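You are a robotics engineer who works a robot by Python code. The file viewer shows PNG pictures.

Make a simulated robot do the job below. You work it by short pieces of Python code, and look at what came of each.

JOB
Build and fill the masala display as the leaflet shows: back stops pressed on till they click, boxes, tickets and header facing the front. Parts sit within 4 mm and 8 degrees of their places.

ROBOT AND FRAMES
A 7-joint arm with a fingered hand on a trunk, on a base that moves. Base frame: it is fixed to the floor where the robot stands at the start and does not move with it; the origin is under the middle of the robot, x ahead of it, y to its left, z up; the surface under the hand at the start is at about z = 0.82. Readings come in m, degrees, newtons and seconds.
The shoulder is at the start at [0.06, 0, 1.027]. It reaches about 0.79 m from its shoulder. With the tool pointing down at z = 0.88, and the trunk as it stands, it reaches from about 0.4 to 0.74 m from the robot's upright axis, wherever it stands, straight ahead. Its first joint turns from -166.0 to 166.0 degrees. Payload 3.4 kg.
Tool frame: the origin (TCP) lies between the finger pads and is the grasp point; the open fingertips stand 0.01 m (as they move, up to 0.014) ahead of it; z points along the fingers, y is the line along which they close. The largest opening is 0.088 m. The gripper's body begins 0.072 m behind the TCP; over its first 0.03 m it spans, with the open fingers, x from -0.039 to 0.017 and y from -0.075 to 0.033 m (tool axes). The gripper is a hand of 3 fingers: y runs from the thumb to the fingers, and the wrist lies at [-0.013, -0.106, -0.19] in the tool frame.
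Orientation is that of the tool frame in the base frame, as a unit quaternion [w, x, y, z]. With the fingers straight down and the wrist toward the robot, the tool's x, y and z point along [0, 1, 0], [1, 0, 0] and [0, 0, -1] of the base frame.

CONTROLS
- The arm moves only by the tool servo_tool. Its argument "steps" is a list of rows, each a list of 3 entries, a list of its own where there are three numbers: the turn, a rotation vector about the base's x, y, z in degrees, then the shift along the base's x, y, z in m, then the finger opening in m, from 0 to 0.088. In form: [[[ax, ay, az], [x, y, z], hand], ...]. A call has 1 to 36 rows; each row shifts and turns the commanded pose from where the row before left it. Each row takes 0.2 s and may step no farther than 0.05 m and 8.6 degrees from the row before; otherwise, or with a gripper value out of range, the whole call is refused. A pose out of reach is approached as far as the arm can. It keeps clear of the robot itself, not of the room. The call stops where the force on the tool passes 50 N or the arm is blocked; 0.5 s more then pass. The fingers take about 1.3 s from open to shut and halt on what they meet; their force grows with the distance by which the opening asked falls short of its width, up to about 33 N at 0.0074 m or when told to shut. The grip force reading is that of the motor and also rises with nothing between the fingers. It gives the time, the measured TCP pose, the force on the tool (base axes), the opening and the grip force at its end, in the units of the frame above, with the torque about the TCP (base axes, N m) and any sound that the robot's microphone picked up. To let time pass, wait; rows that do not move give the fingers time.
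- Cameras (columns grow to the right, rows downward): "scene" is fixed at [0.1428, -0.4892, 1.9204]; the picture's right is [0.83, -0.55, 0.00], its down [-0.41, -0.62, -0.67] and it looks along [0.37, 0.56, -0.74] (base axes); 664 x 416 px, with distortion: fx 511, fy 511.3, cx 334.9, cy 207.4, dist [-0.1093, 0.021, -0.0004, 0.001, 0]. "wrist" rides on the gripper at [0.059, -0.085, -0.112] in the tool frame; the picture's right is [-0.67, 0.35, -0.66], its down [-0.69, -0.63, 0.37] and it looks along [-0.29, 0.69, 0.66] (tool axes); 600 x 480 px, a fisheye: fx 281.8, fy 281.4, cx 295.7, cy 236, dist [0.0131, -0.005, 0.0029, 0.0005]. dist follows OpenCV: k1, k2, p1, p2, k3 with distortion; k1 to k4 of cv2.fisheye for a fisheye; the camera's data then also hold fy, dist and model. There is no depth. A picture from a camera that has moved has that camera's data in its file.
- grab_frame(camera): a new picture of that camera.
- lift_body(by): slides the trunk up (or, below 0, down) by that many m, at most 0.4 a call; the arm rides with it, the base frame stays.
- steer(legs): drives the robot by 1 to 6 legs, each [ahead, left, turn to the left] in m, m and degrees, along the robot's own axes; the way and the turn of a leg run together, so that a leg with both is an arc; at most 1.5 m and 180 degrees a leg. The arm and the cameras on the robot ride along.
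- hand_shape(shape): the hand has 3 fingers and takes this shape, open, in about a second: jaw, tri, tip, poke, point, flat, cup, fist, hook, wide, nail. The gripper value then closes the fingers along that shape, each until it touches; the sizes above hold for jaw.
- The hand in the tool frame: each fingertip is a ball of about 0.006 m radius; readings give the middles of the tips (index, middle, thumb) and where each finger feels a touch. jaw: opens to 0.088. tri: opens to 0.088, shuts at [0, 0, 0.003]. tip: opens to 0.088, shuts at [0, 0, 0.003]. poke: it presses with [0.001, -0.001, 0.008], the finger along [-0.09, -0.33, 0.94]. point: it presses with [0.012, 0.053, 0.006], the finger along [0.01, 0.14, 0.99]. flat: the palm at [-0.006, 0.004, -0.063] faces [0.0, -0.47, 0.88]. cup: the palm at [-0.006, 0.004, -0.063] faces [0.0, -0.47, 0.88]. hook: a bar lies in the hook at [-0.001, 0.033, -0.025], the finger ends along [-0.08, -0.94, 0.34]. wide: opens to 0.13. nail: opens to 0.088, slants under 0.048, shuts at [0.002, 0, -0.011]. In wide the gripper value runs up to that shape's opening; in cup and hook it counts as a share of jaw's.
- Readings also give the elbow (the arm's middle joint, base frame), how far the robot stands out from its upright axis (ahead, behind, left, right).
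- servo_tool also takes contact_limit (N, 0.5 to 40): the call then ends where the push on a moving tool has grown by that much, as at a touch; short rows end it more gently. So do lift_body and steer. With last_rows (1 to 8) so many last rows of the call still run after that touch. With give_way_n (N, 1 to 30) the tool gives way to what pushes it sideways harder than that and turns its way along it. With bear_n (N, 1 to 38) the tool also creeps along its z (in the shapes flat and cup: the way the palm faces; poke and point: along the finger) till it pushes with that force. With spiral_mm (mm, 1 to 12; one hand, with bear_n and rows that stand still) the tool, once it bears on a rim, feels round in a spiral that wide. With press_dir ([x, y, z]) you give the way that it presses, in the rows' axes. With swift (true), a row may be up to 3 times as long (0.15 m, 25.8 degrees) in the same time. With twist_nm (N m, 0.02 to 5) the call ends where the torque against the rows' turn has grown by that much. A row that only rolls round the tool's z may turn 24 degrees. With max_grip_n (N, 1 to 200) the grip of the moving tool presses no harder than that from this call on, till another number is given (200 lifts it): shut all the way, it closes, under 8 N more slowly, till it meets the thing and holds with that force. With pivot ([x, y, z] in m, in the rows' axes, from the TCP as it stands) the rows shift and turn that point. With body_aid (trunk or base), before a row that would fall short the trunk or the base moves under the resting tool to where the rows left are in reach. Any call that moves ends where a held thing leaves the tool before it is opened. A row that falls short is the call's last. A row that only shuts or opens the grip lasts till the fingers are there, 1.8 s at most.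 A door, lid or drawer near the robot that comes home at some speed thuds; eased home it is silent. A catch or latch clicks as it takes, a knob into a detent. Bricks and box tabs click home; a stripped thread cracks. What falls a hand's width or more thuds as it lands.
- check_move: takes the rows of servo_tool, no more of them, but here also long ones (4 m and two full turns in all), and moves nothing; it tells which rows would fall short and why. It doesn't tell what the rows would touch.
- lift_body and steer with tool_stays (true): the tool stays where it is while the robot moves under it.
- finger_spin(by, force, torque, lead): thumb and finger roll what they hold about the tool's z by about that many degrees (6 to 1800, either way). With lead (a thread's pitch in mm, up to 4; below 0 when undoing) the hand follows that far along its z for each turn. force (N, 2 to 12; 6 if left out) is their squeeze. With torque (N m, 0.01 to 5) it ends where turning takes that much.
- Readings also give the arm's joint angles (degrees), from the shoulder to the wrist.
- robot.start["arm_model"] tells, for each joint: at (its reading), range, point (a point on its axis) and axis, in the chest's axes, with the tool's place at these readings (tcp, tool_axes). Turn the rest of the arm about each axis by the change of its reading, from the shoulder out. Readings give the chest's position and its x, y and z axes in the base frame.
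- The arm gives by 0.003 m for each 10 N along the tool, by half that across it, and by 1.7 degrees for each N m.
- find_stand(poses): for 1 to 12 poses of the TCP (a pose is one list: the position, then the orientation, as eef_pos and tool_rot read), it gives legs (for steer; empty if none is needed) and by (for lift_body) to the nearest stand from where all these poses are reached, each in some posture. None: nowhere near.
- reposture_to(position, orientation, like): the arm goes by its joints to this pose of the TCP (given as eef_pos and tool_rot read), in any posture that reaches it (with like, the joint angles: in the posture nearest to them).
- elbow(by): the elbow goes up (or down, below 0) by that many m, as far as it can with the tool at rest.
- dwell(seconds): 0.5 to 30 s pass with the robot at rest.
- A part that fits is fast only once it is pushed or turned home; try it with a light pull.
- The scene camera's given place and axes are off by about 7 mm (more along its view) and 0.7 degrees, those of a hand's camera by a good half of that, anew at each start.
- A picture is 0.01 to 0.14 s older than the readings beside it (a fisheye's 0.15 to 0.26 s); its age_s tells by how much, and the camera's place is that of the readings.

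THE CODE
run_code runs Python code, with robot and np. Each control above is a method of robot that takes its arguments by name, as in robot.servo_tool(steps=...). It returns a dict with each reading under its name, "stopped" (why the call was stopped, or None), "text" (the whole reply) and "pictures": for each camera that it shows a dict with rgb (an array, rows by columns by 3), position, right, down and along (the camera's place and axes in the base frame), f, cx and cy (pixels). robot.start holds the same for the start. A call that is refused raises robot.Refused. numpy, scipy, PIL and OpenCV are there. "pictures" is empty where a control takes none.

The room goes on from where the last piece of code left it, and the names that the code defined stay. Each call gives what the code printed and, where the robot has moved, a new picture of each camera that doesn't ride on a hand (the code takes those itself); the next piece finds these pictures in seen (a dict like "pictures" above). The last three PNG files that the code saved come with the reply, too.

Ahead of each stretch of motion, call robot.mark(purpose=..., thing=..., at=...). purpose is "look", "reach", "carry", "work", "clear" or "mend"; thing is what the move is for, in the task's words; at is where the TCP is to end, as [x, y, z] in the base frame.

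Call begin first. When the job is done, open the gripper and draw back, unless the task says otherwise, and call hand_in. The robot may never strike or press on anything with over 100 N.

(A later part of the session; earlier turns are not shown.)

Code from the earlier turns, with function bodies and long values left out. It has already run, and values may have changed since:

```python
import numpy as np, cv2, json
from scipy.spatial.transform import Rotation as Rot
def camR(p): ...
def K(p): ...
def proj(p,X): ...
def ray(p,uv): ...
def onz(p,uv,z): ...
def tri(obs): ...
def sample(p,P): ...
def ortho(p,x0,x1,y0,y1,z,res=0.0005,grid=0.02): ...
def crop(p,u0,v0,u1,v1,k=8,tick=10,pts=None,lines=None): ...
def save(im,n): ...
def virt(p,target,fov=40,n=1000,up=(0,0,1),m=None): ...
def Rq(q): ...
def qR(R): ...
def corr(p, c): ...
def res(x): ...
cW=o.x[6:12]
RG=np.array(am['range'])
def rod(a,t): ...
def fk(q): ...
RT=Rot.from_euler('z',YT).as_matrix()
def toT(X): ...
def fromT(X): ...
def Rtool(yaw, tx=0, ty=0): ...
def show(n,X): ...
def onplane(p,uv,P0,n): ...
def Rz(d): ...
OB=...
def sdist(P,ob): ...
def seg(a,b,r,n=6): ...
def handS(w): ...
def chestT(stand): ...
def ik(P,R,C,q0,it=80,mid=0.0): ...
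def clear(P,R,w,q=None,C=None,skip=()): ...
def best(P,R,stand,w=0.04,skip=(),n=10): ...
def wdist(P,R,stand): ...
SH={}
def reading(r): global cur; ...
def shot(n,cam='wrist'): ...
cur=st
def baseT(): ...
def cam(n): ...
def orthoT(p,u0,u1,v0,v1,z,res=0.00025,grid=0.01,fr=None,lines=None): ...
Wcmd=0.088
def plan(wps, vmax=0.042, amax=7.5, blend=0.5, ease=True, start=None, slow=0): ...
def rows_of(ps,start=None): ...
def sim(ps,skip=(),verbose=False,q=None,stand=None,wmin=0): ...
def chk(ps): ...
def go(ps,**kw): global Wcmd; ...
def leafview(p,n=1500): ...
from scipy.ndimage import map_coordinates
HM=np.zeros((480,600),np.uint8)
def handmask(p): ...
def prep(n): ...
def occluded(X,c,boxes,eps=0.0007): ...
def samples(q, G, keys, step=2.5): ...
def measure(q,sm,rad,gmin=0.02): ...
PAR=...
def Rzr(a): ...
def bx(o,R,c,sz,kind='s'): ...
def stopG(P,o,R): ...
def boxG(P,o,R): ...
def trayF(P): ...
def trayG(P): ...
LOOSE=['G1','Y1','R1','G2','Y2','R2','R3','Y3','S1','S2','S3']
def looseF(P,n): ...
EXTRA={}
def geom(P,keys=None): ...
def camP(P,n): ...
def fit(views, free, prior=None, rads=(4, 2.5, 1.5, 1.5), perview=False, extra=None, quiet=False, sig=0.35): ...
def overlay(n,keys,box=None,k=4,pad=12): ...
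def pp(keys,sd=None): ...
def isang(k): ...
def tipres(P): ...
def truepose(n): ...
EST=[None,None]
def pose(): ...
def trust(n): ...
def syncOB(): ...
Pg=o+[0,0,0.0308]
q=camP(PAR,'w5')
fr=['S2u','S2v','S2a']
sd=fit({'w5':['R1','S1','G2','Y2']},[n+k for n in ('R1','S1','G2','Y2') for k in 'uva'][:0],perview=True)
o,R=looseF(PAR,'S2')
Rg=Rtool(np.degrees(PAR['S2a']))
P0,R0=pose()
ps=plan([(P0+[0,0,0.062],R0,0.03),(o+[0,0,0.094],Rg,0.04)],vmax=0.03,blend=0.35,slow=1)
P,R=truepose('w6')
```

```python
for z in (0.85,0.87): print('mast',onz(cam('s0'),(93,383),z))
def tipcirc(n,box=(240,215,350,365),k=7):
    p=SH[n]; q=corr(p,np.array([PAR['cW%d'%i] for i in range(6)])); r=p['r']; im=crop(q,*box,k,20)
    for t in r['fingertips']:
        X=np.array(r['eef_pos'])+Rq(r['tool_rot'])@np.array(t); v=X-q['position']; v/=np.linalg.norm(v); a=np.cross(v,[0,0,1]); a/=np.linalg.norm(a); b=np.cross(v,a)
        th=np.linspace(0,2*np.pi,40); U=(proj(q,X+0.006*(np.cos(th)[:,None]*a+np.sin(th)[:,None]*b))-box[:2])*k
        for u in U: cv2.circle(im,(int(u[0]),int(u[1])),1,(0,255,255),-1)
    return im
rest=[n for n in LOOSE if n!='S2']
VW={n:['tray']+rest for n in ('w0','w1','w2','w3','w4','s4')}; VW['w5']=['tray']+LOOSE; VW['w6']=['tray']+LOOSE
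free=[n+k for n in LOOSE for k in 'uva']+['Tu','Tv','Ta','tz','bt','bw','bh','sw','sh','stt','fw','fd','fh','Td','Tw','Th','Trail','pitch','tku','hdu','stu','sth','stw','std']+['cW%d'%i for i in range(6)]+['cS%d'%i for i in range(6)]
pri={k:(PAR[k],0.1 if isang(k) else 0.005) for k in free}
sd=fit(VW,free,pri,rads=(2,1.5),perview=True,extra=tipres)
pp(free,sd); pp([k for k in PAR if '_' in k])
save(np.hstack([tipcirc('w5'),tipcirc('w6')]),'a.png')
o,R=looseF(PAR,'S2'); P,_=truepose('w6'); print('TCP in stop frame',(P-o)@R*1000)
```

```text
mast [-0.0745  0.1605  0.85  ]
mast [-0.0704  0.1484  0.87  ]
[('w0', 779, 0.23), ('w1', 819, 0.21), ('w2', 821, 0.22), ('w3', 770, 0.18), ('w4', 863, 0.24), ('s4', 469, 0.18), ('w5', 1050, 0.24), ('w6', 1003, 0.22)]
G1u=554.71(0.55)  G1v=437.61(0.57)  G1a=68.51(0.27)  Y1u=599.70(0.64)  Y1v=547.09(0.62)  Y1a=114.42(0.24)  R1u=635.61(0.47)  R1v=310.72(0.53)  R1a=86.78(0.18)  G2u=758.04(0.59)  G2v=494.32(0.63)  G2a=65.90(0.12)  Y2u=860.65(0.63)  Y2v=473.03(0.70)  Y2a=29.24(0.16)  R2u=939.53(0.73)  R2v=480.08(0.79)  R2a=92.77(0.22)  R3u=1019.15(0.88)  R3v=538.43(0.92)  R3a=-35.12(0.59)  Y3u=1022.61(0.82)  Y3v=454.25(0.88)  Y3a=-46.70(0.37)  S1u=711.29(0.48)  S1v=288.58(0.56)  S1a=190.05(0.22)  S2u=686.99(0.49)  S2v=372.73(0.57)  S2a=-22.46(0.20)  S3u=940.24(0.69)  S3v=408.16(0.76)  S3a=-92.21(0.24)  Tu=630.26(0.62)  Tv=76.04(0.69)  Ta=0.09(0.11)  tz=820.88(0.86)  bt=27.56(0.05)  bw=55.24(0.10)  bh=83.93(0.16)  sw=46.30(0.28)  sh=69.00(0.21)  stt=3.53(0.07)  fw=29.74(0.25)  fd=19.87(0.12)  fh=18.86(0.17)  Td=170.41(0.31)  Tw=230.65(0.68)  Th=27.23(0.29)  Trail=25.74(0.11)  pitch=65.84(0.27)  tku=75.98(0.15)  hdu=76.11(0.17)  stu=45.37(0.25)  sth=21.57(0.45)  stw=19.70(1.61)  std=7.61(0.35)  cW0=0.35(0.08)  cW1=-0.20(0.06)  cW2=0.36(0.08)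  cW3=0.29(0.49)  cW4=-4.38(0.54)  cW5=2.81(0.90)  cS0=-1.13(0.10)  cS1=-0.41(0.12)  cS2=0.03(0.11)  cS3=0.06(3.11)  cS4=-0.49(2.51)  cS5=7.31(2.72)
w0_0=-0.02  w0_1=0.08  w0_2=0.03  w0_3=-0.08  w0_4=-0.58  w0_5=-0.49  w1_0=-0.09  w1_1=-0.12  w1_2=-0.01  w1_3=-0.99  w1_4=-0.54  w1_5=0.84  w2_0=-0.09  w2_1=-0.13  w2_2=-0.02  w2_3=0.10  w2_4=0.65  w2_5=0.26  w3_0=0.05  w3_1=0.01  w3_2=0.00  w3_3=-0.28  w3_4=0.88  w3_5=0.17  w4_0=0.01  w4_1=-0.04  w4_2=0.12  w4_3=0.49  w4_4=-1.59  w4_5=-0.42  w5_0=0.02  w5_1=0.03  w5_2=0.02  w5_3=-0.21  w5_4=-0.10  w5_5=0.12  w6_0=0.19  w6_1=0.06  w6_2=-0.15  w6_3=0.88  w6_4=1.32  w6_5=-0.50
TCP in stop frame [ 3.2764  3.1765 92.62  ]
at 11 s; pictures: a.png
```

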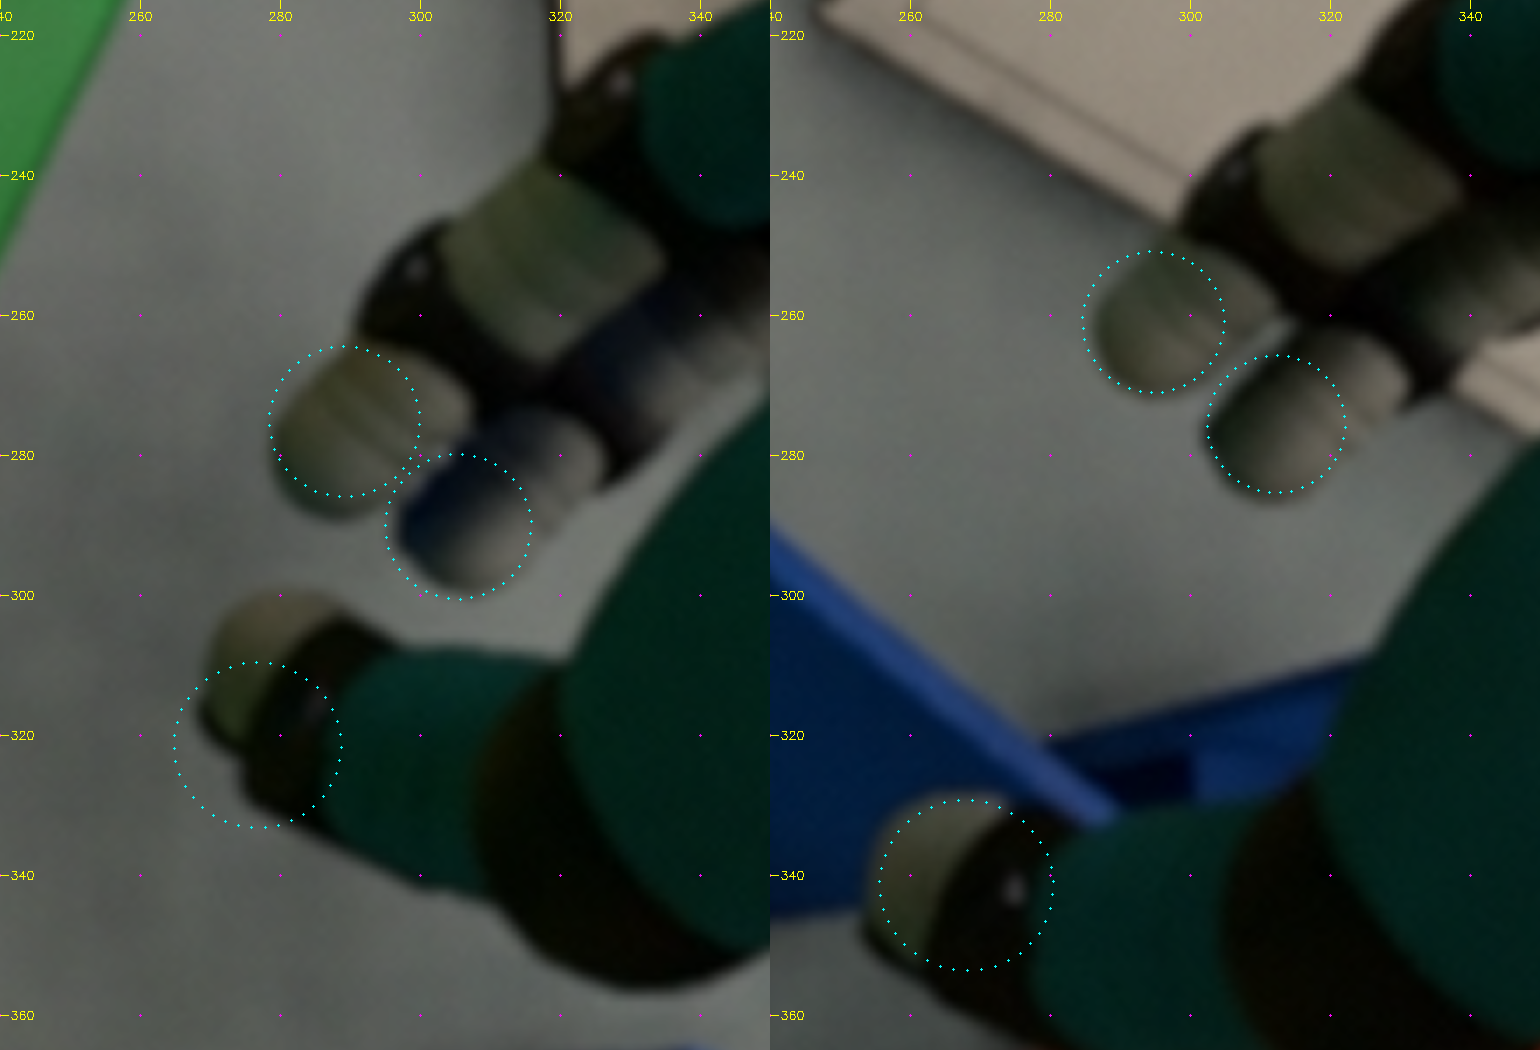

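```python
for n in ('w4','w5','w5b','w6'):
    p=SH[n]; r=p['r']; print(n,p['age_s'],p['position'],(p['position']-r['eef_pos'])@Rq(r['tool_rot']),r['fingertips'])
p=shot('w6b'); print(p['age_s'],p['position'],np.abs(p['rgb'].astype(int)-SH['w6']['rgb']).mean(), np.abs(SH['w5b']['rgb'].astype(int)-SH['w5']['rgb']).mean())
r=SH['w5']['r']; T=np.array(r['eef_pos'])+np.array(r['fingertips'])@Rq(r['tool_rot']).T
save(crop(camP(PAR,'s5'),235,125,280,160,20,5,pts=T),'b.png')
save(np.hstack([tipcirc('w5b'),tipcirc('w6b')]),'a.png')
trust('w6'); syncOB()
o,R=looseF(PAR,'S2'); Rg=Rtool(np.degrees(PAR['S2a'])); Pg=o+[0,0,0.034]
ps=plan([(o+[0,0,0.085],Rg,0.04),(Pg,Rg,0.04)],vmax=0.01,blend=0)
sim(ps,skip=('S2',)); chk(ps)
```

```text
w4 0.179 [0.5087 0.7126 1.1016] [ 0.06   -0.0866 -0.1102] [[0.0047, 0.0232, 0.0029], [-0.0093, 0.0231, 0.0028], [-0.0001, -0.025, 0.0024]]
w5 0.177 [0.5191 0.7119 0.9619] [ 0.0593 -0.0842 -0.1107] [[0.0052, 0.0143, 0.003], [-0.0087, 0.0147, 0.0034], [0.0001, -0.0142, 0.0021]]
w5b 0.177 [0.5191 0.7119 0.9619] [ 0.0593 -0.0842 -0.1107] [[0.0052, 0.0143, 0.003], [-0.0087, 0.0147, 0.0034], [0.0001, -0.0142, 0.0021]]
w6 0.183 [0.4628 0.6329 1.0254] [ 0.0594 -0.0856 -0.1118] [[0.0054, 0.0263, 0.0043], [-0.0091, 0.0266, 0.0031], [-0.0003, -0.0269, 0.0015]]
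0.183 [0.4628 0.6329 1.0254] 9.030604166666667 1.2530925925925926
sim rows 8 err 0.0002 q [ 73. -42. 101. 133.  28.  18.  36.] clear [(0.025, 'table'), (0.032, 'S1'), (0.035, 'R1')]
check: every row is in reach
fingertips at the last pose, as now bent (base frame): [[0.566, 0.566, 0.851], [0.565, 0.552, 0.852], [0.513, 0.566, 0.853]]
at 11 s; pictures: scene, b.png, a.png
```

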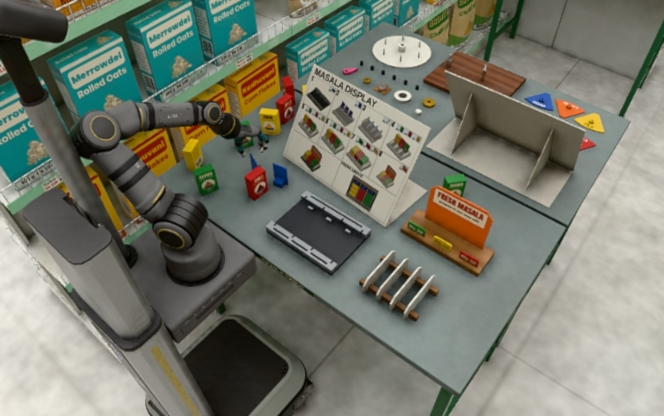

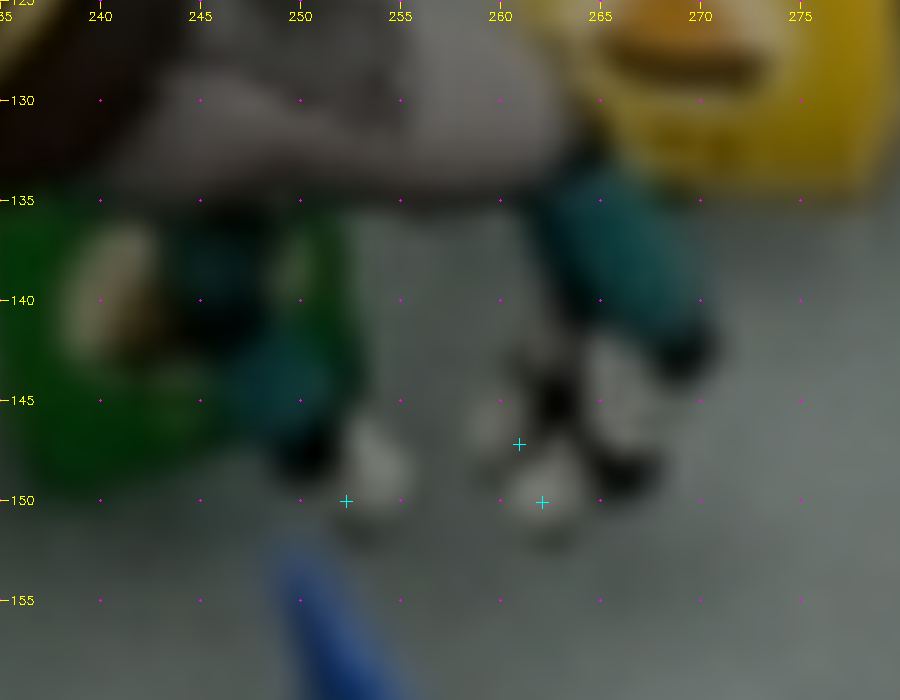

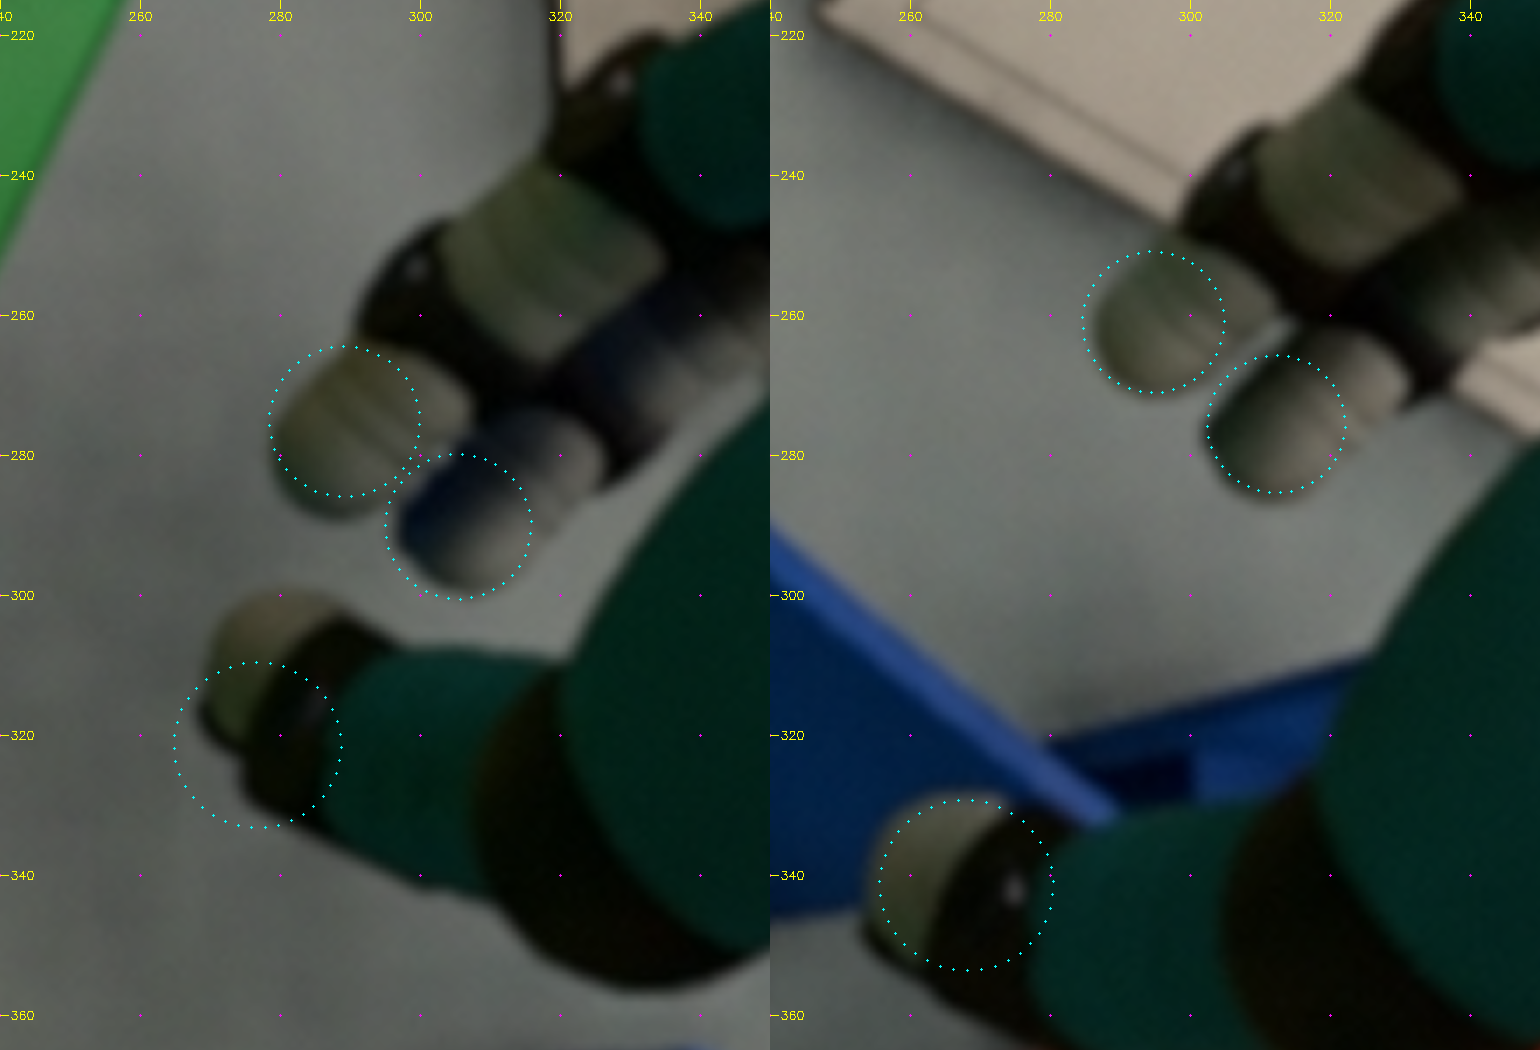

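```python
def mount():
    A=[];B=[]
    for n,p in SH.items():
        if p['model']=='fisheye':
            R=Rq(p['r']['tool_rot']); A.append((p['position']-p['r']['eef_pos'])@R); U,_,Vt=np.linalg.svd(R.T@camR(p)); B.append(U@Vt)
    return np.mean(A,0),Rot.from_matrix(B).mean().as_matrix()
MT,MR=mount(); print(MT,MR.T)
def truepose(n):
    q=camP(PAR,n); c=np.array([PAR['cW%d'%i] for i in range(6)])
    R=camR(q)@(MR@Rot.from_rotvec(c[:3]).as_matrix()).T
    return q['position']-R@(MT+MR@c[3:]),R
for n in ('w0','w1','w2','w3','w4','w5','w6'):
    P,R=truepose(n); r=SH[n]['r']; print(n,np.round((P-r['eef_pos'])*1000,1),np.round(Rot.from_matrix(R@Rq(r['tool_rot']).T).as_rotvec(degrees=True),2))
trust('w6'); o,R=looseF(PAR,'S2'); print((pose()[0]-o)@R*1000)
Pg=o+[0,0,0.032]
ps=plan([(o+[0,0,0.083],Rg,0.04),(Pg,Rg,0.04)],vmax=0.008,blend=0)
robot.mark(purpose='reach',thing='back stop',at=list(Pg))
go(ps,contact_limit=2.5); p=shot('w7')
fit({'w7':['R1','S1','G2','Y2','S2','tray','S3','Y3','R2']},[],perview=True); pp(['w7_%d'%i for i in range(6)])
P,R=truepose('w7'); print('TCP in stop frame',(P-o)@looseF(PAR,'S2')[1]*1000, cur['fingertips'])
save(overlay('w7',['R1','S1','G2','Y2','S2','tray','S3','Y3','R2'],(0,0,600,480),2),'a.png'); save(tipcirc('w7'),'b.png')
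```

```text
[ 0.0592 -0.085  -0.1109] [[-0.6694  0.3495 -0.6555]
 [-0.6863 -0.6287  0.3657]
 [-0.2843  0.6947  0.6607]]
w0 [ 1.1 -0.2  1.2] [-0.04  0.01  0.06]
w1 [-1.2 -0.9 -0.2] [-0.08 -0.05  0.05]
w2 [-0.1  0.4 -0.8] [-0.04 -0.06  0.03]
w3 [-0.1 -0.2 -0.2] [0.04 0.1  0.08]
w4 [-0.9 -0.5 -1.1] [ 0.01 -0.08 -0.01]
w5 [ 0.4 -0.4 -0.1] [-0.04  0.09 -0.03]
w6 [0.5 1.7 0.5] [ 0.23 -0.04 -0.14]
[ 2.8862  3.5155 93.5994]
t 14.2 stop None T [0.6857 0.3721 0.8514] F [0.0, 0.4, 0.5] M [0.0, 0.01, 0.01] w 0.0396 g 0.2 q [74.7, -40.9, 102.2, 133.0, 28.0, 17.8, 35.3]
    joints allow a turn about the tool's z of: [170.0, -30.0]
   off aim mm [-1.3 -0.7 -1.5] deg [-0.19  0.42  0.25]
[('w7', 701, 0.29)]
w7_0=0.06  w7_1=-0.02  w7_2=0.08  w7_3=0.12  w7_4=0.01  w7_5=2.52
TCP in stop frame [-0.4064 -1.3561 33.6576] [[0.0054, 0.0263, 0.0043], [-0.0091, 0.0266, 0.0031], [-0.0003, -0.0269, 0.0015]]
at 14 s; pictures: scene, a.png, b.png
```

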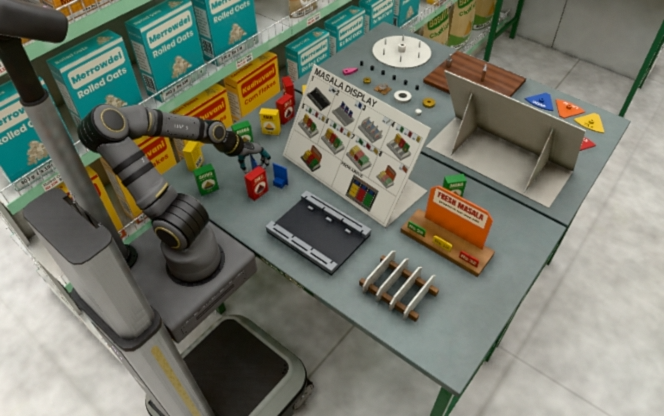

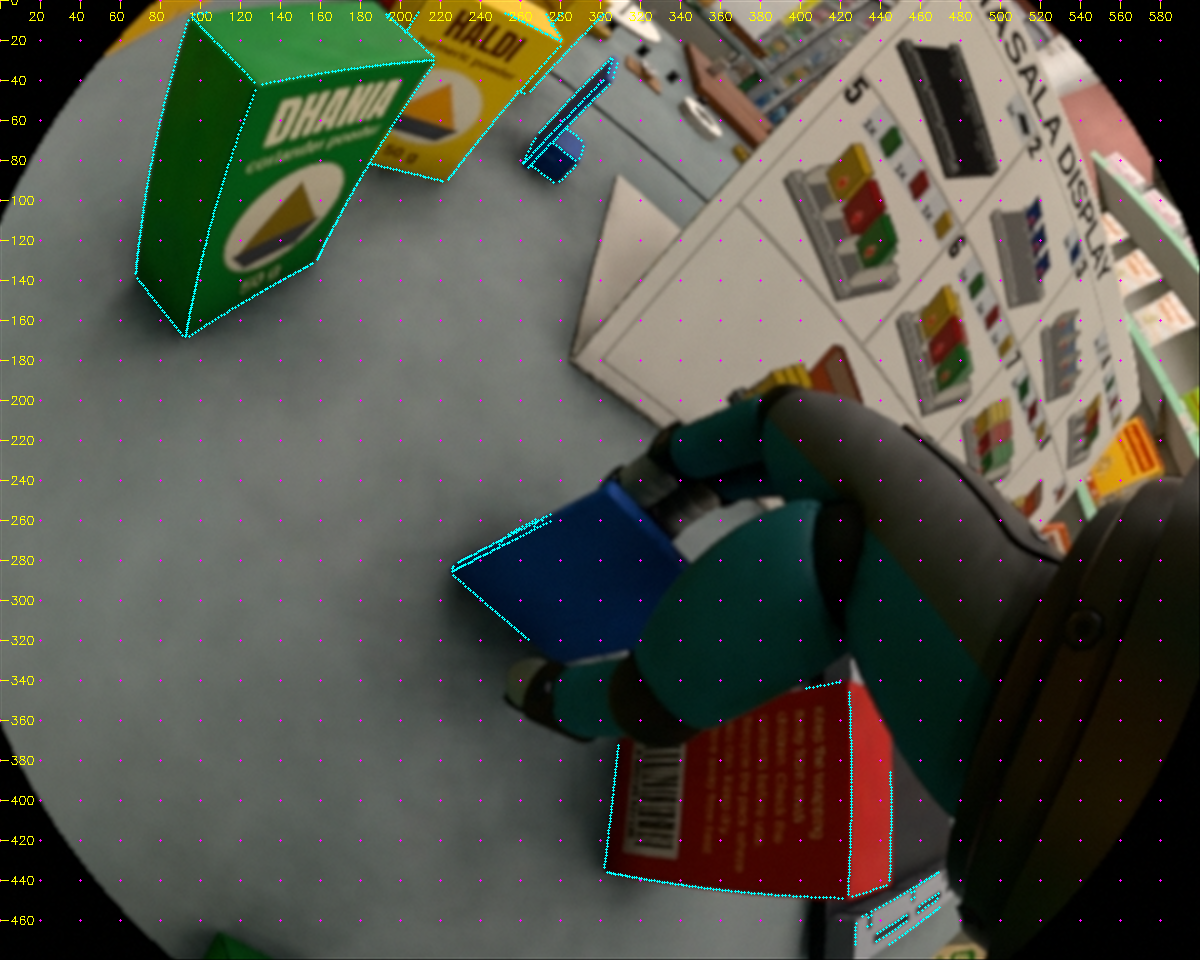

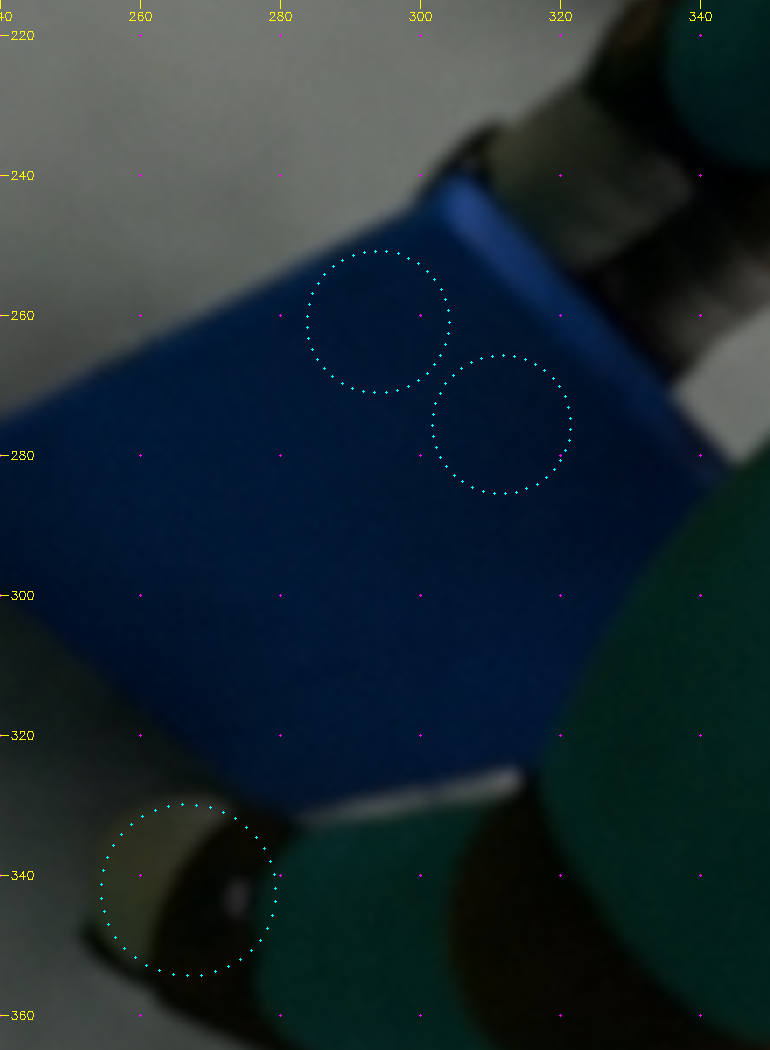

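```python
def grip(w,**kw):
    global Wcmd
    Wcmd=w; return reading(robot.servo_tool(steps=[[[0,0,0],[0,0,0],float(w)]],**kw))
robot.mark(purpose='reach',thing='back stop',at=list(cur['eef_pos']))
r=grip(0.0); print(r['fingertips'])
p=shot('w8')
save(crop(camP(PAR,'w8'),200,200,400,380,6),'a.png')
```

```text
t 16.5 stop None T [0.686  0.3721 0.8514] F [-1.0, 1.3, 1.2] M [0.03, -0.04, 0.0] w 0.0 g 33.7 q [74.7, -40.9, 102.3, 132.9, 28.0, 17.7, 35.4]
    mean force: [-0.03, -0.13, 0.13] | touch: [[0.0041, -0.0006, 0.0029], [-0.0095, 0.0004, 0.0025], [0.0001, -0.0051, 0.0023]] | joints allow a turn about the tool's z of: [170.0, -30.0]
[[0.0044, 0.0017, 0.0032], [-0.0092, 0.0023, 0.0033], [-0.0002, -0.0083, 0.0018]]
at 16 s; pictures: scene, a.png
```

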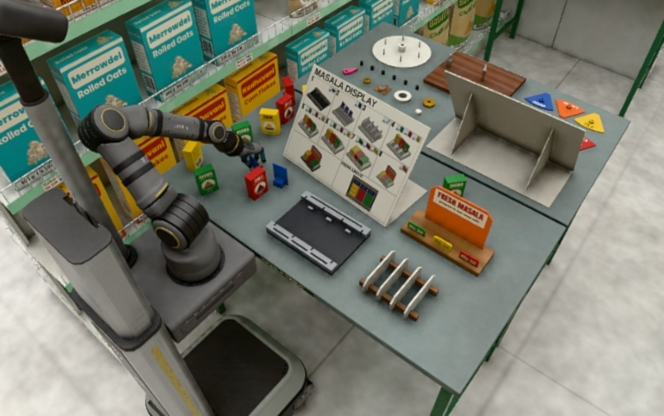

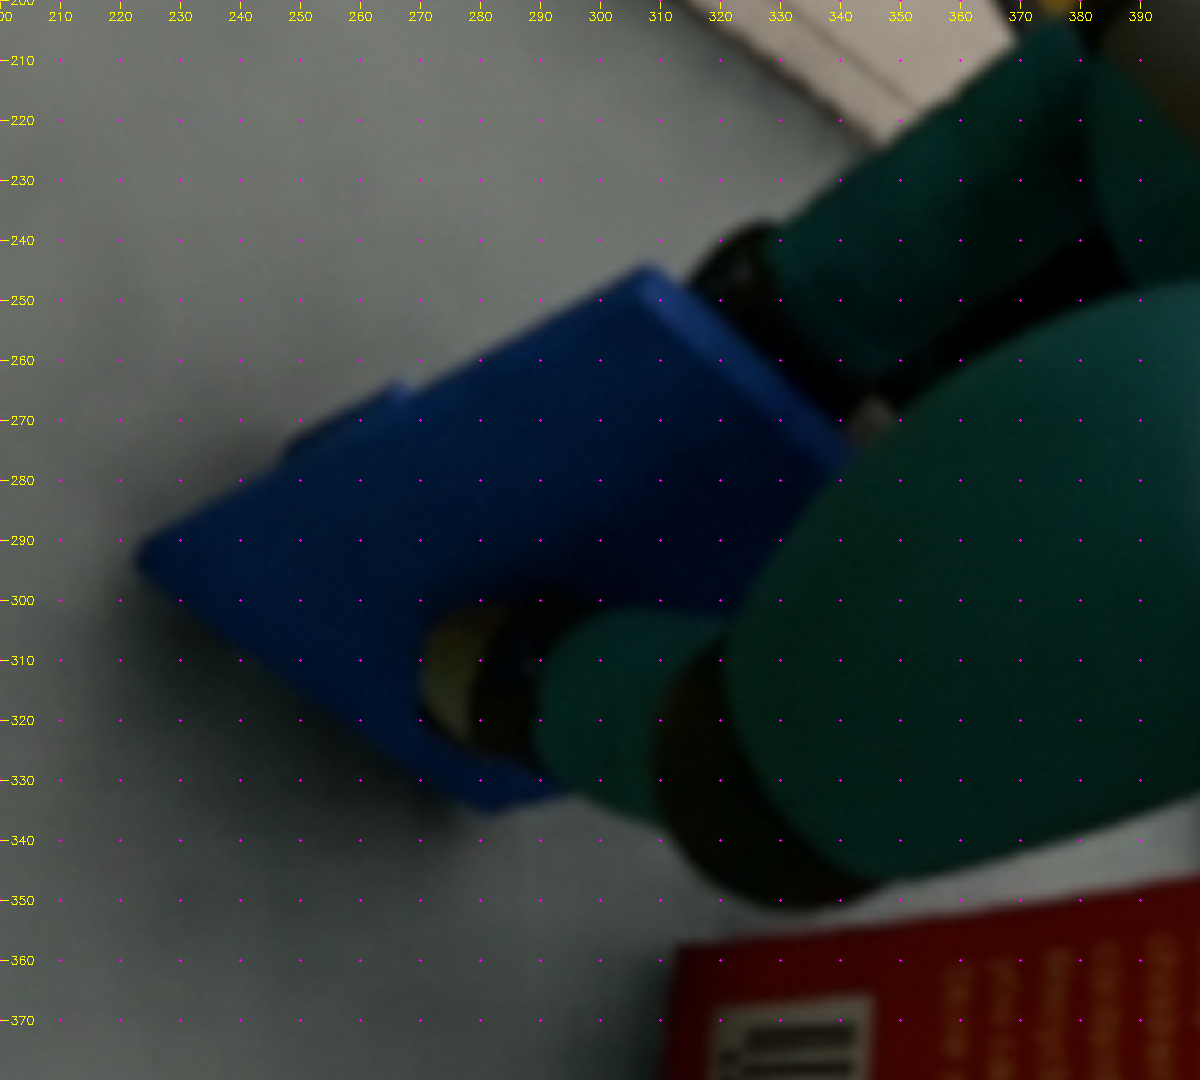

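```python
def handmask(p):
    m=HM.copy(); r=p['r']; P=np.array(r['eef_pos']); R=Rq(r['tool_rot']); q=corr(p,cW); T=np.array(r['fingertips'])
    L=[(T[2],(0,-0.034,-0.04),0.0095)]
    if p.get('held'): m[190:275,300:395]=0; cv2.fillPoly(m,[np.array([(420,243),(375,250),(345,268),(315,305),(330,330),(420,330)])],1)
    else: L+=[(T[0],(0.005,0.5*T[0][1]+0.022,-0.027),0.0095),(T[1],(-0.009,0.5*T[1][1]+0.022,-0.027),0.0095)]
    for t,b,rad in L:
        for x in np.linspace(t,b,8):
            X=P+R@x; c=proj(q,X); cv2.circle(m,(int(c[0]),int(c[1])),int(rad/np.linalg.norm(X-q['position'])*282*(0.85 if p.get('held') else 1.05)+2),1,-1)
    return m
def toolP(P,n):
    q=camP(P,n); c=np.array([P['cW%d'%i] for i in range(6)])
    R=camR(q)@(MR@Rot.from_rotvec(c[:3]).as_matrix()).T
    return q['position']-R@(MT+MR@c[3:]),R
HK=['Hx','Hy','Hz','Hxa','Hya','Hza']; HELD={}
def inhand(P=None):
    P=P or PAR; return np.array([P['Hx'],P['Hy'],P['Hz']]),HELD['R0']@Rot.from_rotvec([P['Hxa'],P['Hya'],P['Hza']]).as_matrix()
def heldF(P,n=None):
    t,R=toolP(P,n or HELD['view']); o,Rh=inhand(P); return t+R@o,R@Rh
def take(name,view,model,frame):
    t,R=toolP(PAR,view); o,Ro=frame; HELD.update(name=name,view=view,model=model,R0=R.T@Ro)
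    PAR.update(zip(HK,list((o-t)@R)+[0,0,0])); EXTRA['H']=lambda P: HELD['model'](P,*heldF(P))
    if name in LOOSE: LOOSE.remove(name)
    OB.pop(name,None)
def hshot(n):
    p=shot(n); p['held']=True; HELD['view']=n; return p
def fitheld(n,others=(),st=0.003,sa=4,rads=(6,4,2.5,1.5),extra=None,scene=None):
    HELD['view']=n; V={n:['H']+list(others)}
    if scene: V[scene]=['H']
    sd=fit(V,HK,{k:(PAR[k],np.radians(sa) if isang(k) else st) for k in HK},perview=bool(others),rads=rads,extra=extra); pp(HK,sd)
    o,R=heldF(PAR); print('held origin T',np.round(toT(o),4),'rot(T)',np.round(Rot.from_matrix(RT.T@R).as_euler('ZYX',degrees=True),2))
SH['w8']['held']=True
fit({'w8':['R1','G2','Y2','tray','S3']},[],perview=True); pp(['w8_%d'%i for i in range(6)])
take('S2','w8',stopG,looseF(PAR,'S2')); pp(HK)
PAR['Hy']-=0.003
fitheld('w8')
save(overlay('w8',['H'],(200,220,360,350),7),'a.png')
# mast in the robot frame and posture candidates over the left stud
MAST=np.array([-0.072,0.154])
def mastd(q):
    pts=fk(q)[2]; A=np.array(seg(pts[1],pts[3],0.055)+seg(pts[3],pts[5],0.05)); return round(float((np.linalg.norm(A[:,:2]-MAST,axis=1)-A[:,3]-0.035).min()),3)
print('mast now',mastd(cur['joint angles']),'w6',mastd(SH['w6']['r']['joint angles']),'w2',mastd(SH['w2']['r']['joint angles']))
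C=chestT(baseT())
for lane in (1,0,-1):
  for z in (0.90,0.86):
    P=fromT([0.667,0.076+lane*0.066,z])
    for q0 in ([30,-3,4,142,67,17,-88],[20,5,0,130,0,20,-20],[40,20,30,130,-20,20,-20]):
        q,e=ik(P,Rtool(0),C,q0); print(lane,z,np.round(q),round(e,4),mastd(q))
```

```text
[('w8', 613, 0.28)]
w8_0=0.03  w8_1=-0.01  w8_2=0.10  w8_3=0.09  w8_4=0.09  w8_5=0.64
Hx=1.31  Hy=0.37  Hz=31.90  Hxa=0.00  Hya=0.00  Hza=0.00
[('w8', 56, 0.63)]
Hx=1.94(0.67)  Hy=-3.76(1.32)  Hz=33.11(2.01)  Hxa=-0.11(1.40)  Hya=-1.10(2.98)  Hza=0.27(0.88)
held origin T [0.6834 0.3749 0.8197] rot(T) [-22.19  -1.1   -0.11]
mast now 0.031 w6 0.002 w2 0.012
1 0.9 [ 31.  -7.   5. 143.  59.  19. -78.] 0.0001 0.114
1 0.9 [ 17.  -8.  -9. 143.  55.  17. -75.] 0.0001 0.114
1 0.9 [ 71. -10.  44. 143.  69.  24. -85.] 0.0001 0.104
1 0.86 [  29.    1.    3.  145.   88.   15. -110.] 0.0001 0.114
1 0.86 [  28.    1.    3.  145.   88.   15. -109.] 0.0002 0.114
1 0.86 [113.  17.  89. 145.  17.   2. -46.] 0.0 0.114
0 0.9 [ 36.  -0.  -2. 135.  59.  26. -88.] 0.0 0.114
0 0.9 [ 34.  -0.  -4. 135.  59.  26. -88.] 0.0 0.114
0 0.9 [112.  -0.  74. 135.  59.  26. -89.] 0.0001 0.114
0 0.86 [  36.    7.   -3.  137.   77.   23. -108.] 0.0002 0.114
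0 0.86 [  48.    7.   10.  137.   75.   21. -107.] 0.0002 0.114
0 0.86 [109.  23.  74. 137.  14.   8. -55.] 0.0001 0.114
-1 0.9 [ 41.   9.  -7. 125.  57.  33. -93.] 0.0001 0.114
-1 0.9 [ 46.   8.  -2. 125.  56.  32. -93.] 0.0002 0.114
-1 0.9 [107.  18.  64. 125.  27.  23. -71.] 0.0001 0.114
-1 0.86 [  40.   15.   -7.  126.   69.   30. -107.] 0.0 0.114
-1 0.86 [  57.   15.   10.  126.   64.   27. -103.] 0.0001 0.114
-1 0.86 [105.  29.  63. 126.  10.  15. -60.] 0.0 0.114
at 16 s; pictures: a.png
```

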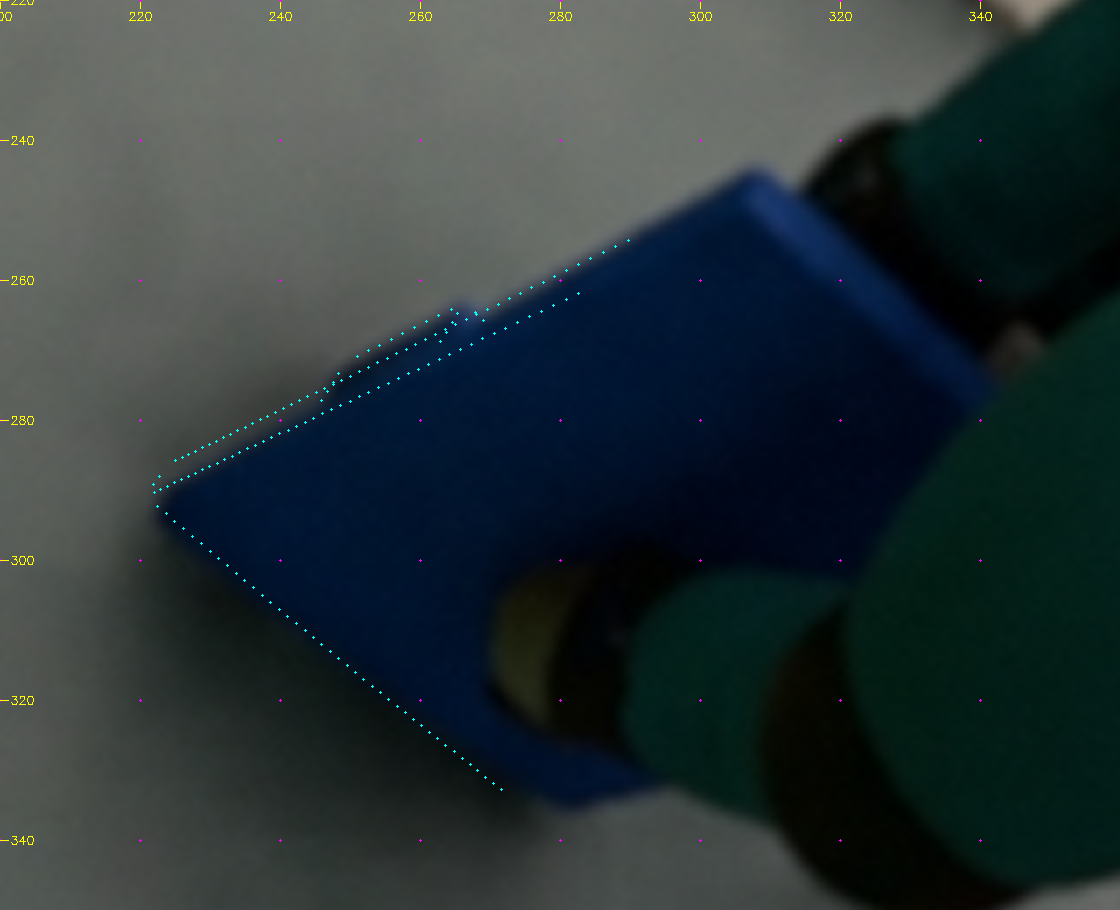

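```python
_samples=samples
def measure(q,sm,rad,gmin=0.015):
    res=[]; d=np.arange(-rad-1,rad+1.01,0.25)
    if not sm: return res
    allu=np.concatenate([s[3] for s in sm]); alln=np.concatenate([s[4] for s in sm]); allid=np.concatenate([np.full(len(s[3]),i) for i,s in enumerate(sm)]); alls=np.concatenate([np.full(len(s[3]),s[6]) for s in sm])
    for i,(n,bi,S,uv,nr,e,sil) in enumerate(sm):
        pos=uv[:,None,:]+nr[:,None,:]*d[None,:,None]
        I=np.stack([map_coordinates(q['lin'][...,k],[pos[...,1],pos[...,0]],order=1) for k in range(3)],-1)
        g=np.linalg.norm(I[:,4:]-I[:,:-4],axis=-1); dd=d[2:-2]
        gw=g*np.exp(-0.5*(dd/(rad*0.9))**2); pk=np.zeros_like(g,bool); pk[:,1:-1]=(g[:,1:-1]>=g[:,:-2])&(g[:,1:-1]>g[:,2:])
        j=np.argmax(gw*pk,1); ii=np.arange(len(j)); ok=pk[ii,j]&(g[ii,j]>gmin)&(j>1)&(j<len(dd)-2)
        j=np.clip(j,2,len(dd)-3); a,b,c=g[ii,j-2],g[ii,j],g[ii,j+2]; off=dd[j]+0.5*0.5*(a-c)/np.minimum(a-2*b+c,-1e-6)
        wt=np.minimum(b/0.06,1.0)
        D=np.linalg.norm(uv[:,None]-allu[None],axis=-1); par=(np.abs(nr@alln.T)>0.95)&(allid[None]!=i)
        wt=wt*np.where(((D<2.4)&par&(alls[None]|(not sil))).any(1),0.35,1)
        if not sil: ok&=~((D<rad+2.2)&par&alls[None]).any(1)
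        if ok.any(): res.append((n,bi,S[ok],(uv+nr*off[:,None])[ok],nr[ok],wt[ok]))
    return res
def samples(q,G,keys,step=2.5):
    sm=_samples(q,G,keys,step)
    for s in sm:
        c,R,h,kind=G[s[0]][s[1]][:4]; ax,a1,s1,a2,s2=s[5]; cl=(q['position']-c)@R
        s.append(bool(kind=='p' or not (cl[a1]*s1>h[a1] and cl[a2]*s2>h[a2])))
    return sm
del SH['w8']['lin']
fitheld('w8')
save(overlay('w8',['H'],(200,220,360,350),7),'a.png')
def sim(ps,skip=(),verbose=False,q=None,stand=None,wmin=0):
    C=chestT(stand or baseT()); q=np.array(cur['joint angles'] if q is None else q); worst={}; emax=0; md=1; lim=np.full(7,999.); dq=0
    for P,R,w in ps:
        q0=q; q,e=ik(P,R,C,q); cl=clear(P,R,max(w,wmin),q,C,skip); emax=max(emax,e); md=min(md,mastd(q)); lim=np.minimum(lim,np.minimum(q-RG[:,0],RG[:,1]-q)); dq=max(dq,np.abs(q-q0).max())
        for d,k in cl: worst[k]=min(worst.get(k,9),d)
        if verbose: print(np.round(toT(P),3),np.round(q),round(e,4),cl)
    print('sim rows',len(ps),'err',round(emax,4),'q',np.round(q),'mast',md,'lim j%d %.0f'%(lim.argmin()+1,lim.min()),'dq %.0f'%dq,'clear',sorted([(v,k) for k,v in worst.items()])[:4]); return q
def W(u,v,z,a,tx=0,ty=0,w=None): return (fromT([u,v,z]),Rtool(a,tx,ty),w)
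ps=plan([W(0.686,0.372,0.95,-22),W(0.667,0.01,0.95,0),W(0.667,0.01,0.86,0)]); q1=sim(ps)
for q in (q1,np.array([40,15,-7,126,69,30,-107.])):
    print('from',np.round(q))
    ps=plan([W(0.667,0.01,0.97,0),W(0.72,0.3,1.0,-45,0,20),W(0.89,0.42,0.97,-92,0,45),W(0.94,0.408,0.94,-92,0,45),W(0.94,0.408,0.875,-92,0,45)],start=W(0.667,0.01,0.86,0)[:2]); q2=sim(ps,q=q,skip=('S3',),wmin=0.03)
    ps=plan([W(0.94,0.408,0.97,-92,0,45),W(0.72,0.35,1.0,-50,0,45),W(0.667,0.142,0.95,0,0,45),W(0.667,0.142,0.88,0,0,45)],start=W(0.94,0.408,0.875,-92,0,45)[:2]); q3=sim(ps,q=q2,skip=('S3',))
    for s in (1,-1):
        ps=plan([W(0.667,0.142,0.97,0,0,45),W(0.68,0.2,0.97,s*90,0,0),W(0.70,0.288,0.95,190 if s>0 else -170,0,0),W(0.711,0.288,0.853,190)],start=W(0.667,0.142,0.88,0,0,45)[:2]); q4=sim(ps,q=q3,skip=('S1',),wmin=0.025)
```

```text
[('w8', 92, 0.15)]
Hx=0.77(0.38)  Hy=-4.12(0.71)  Hz=32.04(1.36)  Hxa=-1.13(0.30)  Hya=0.86(0.58)  Hza=3.62(0.39)
held origin T [0.6826 0.3739 0.8208] rot(T) [-18.85   0.9   -1.11]
sim rows 15 err 0.0001 q [  31.   15.  -18.  126.   72.   32. -108.] mast -0.014 lim j4 5 dq 17 clear [(0.002, 'tray'), (0.03, 'table'), (0.036, 'S1'), (0.038, 'R1')]
from [  31.   15.  -18.  126.   72.   32. -108.]
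sim rows 22 err 0.0002 q [120. -83. 108.  55.  18.  57. 138.] mast 0.003 lim j2 1 dq 21 clear [(0.009, 'Y2'), (0.011, 'leaf'), (0.019, 'R2'), (0.024, 'tray')]
sim rows 18 err 0.0197 q [-63. -80. -98. 127. -37.  39.  -5.] mast -0.019 lim j4 1 dq 49 clear [(0.011, 'leaf'), (0.017, 'tray'), (0.029, 'Y2'), (0.032, 'R2')]
sim rows 33 err 0.0002 q [-149.  -69. -110.   82.  -45.  106. -146.] mast 0.114 lim j6 1 dq 9 clear [(0.007, 'R1'), (0.023, 'table'), (0.031, 'leaf'), (0.039, 'tray')]
sim rows 30 err 0.0002 q [-27.  45. -23.  82.  13.  93. 170.] mast 0.11 lim j7 1 dq 12 clear [(0.007, 'R1'), (0.023, 'table'), (0.031, 'leaf'), (0.039, 'tray')]
from [  40.   15.   -7.  126.   69.   30. -107.]
sim rows 22 err 0.0002 q [120. -83. 108.  55.  18.  57. 138.] mast -0.002 lim j2 1 dq 20 clear [(0.009, 'Y2'), (0.011, 'leaf'), (0.019, 'R2'), (0.024, 'tray')]
sim rows 18 err 0.0197 q [-63. -80. -98. 127. -37.  39.  -5.] mast -0.019 lim j4 1 dq 49 clear [(0.011, 'leaf'), (0.017, 'tray'), (0.029, 'Y2'), (0.032, 'R2')]
sim rows 33 err 0.0002 q [-149.  -69. -110.   82.  -45.  106. -146.] mast 0.114 lim j6 1 dq 9 clear [(0.007, 'R1'), (0.023, 'table'), (0.031, 'leaf'), (0.039, 'tray')]
sim rows 30 err 0.0002 q [-27.  45. -23.  82.  13.  93. 170.] mast 0.11 lim j7 1 dq 12 clear [(0.007, 'R1'), (0.023, 'table'), (0.031, 'leaf'), (0.039, 'tray')]
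at 16 s; pictures: a.png
```

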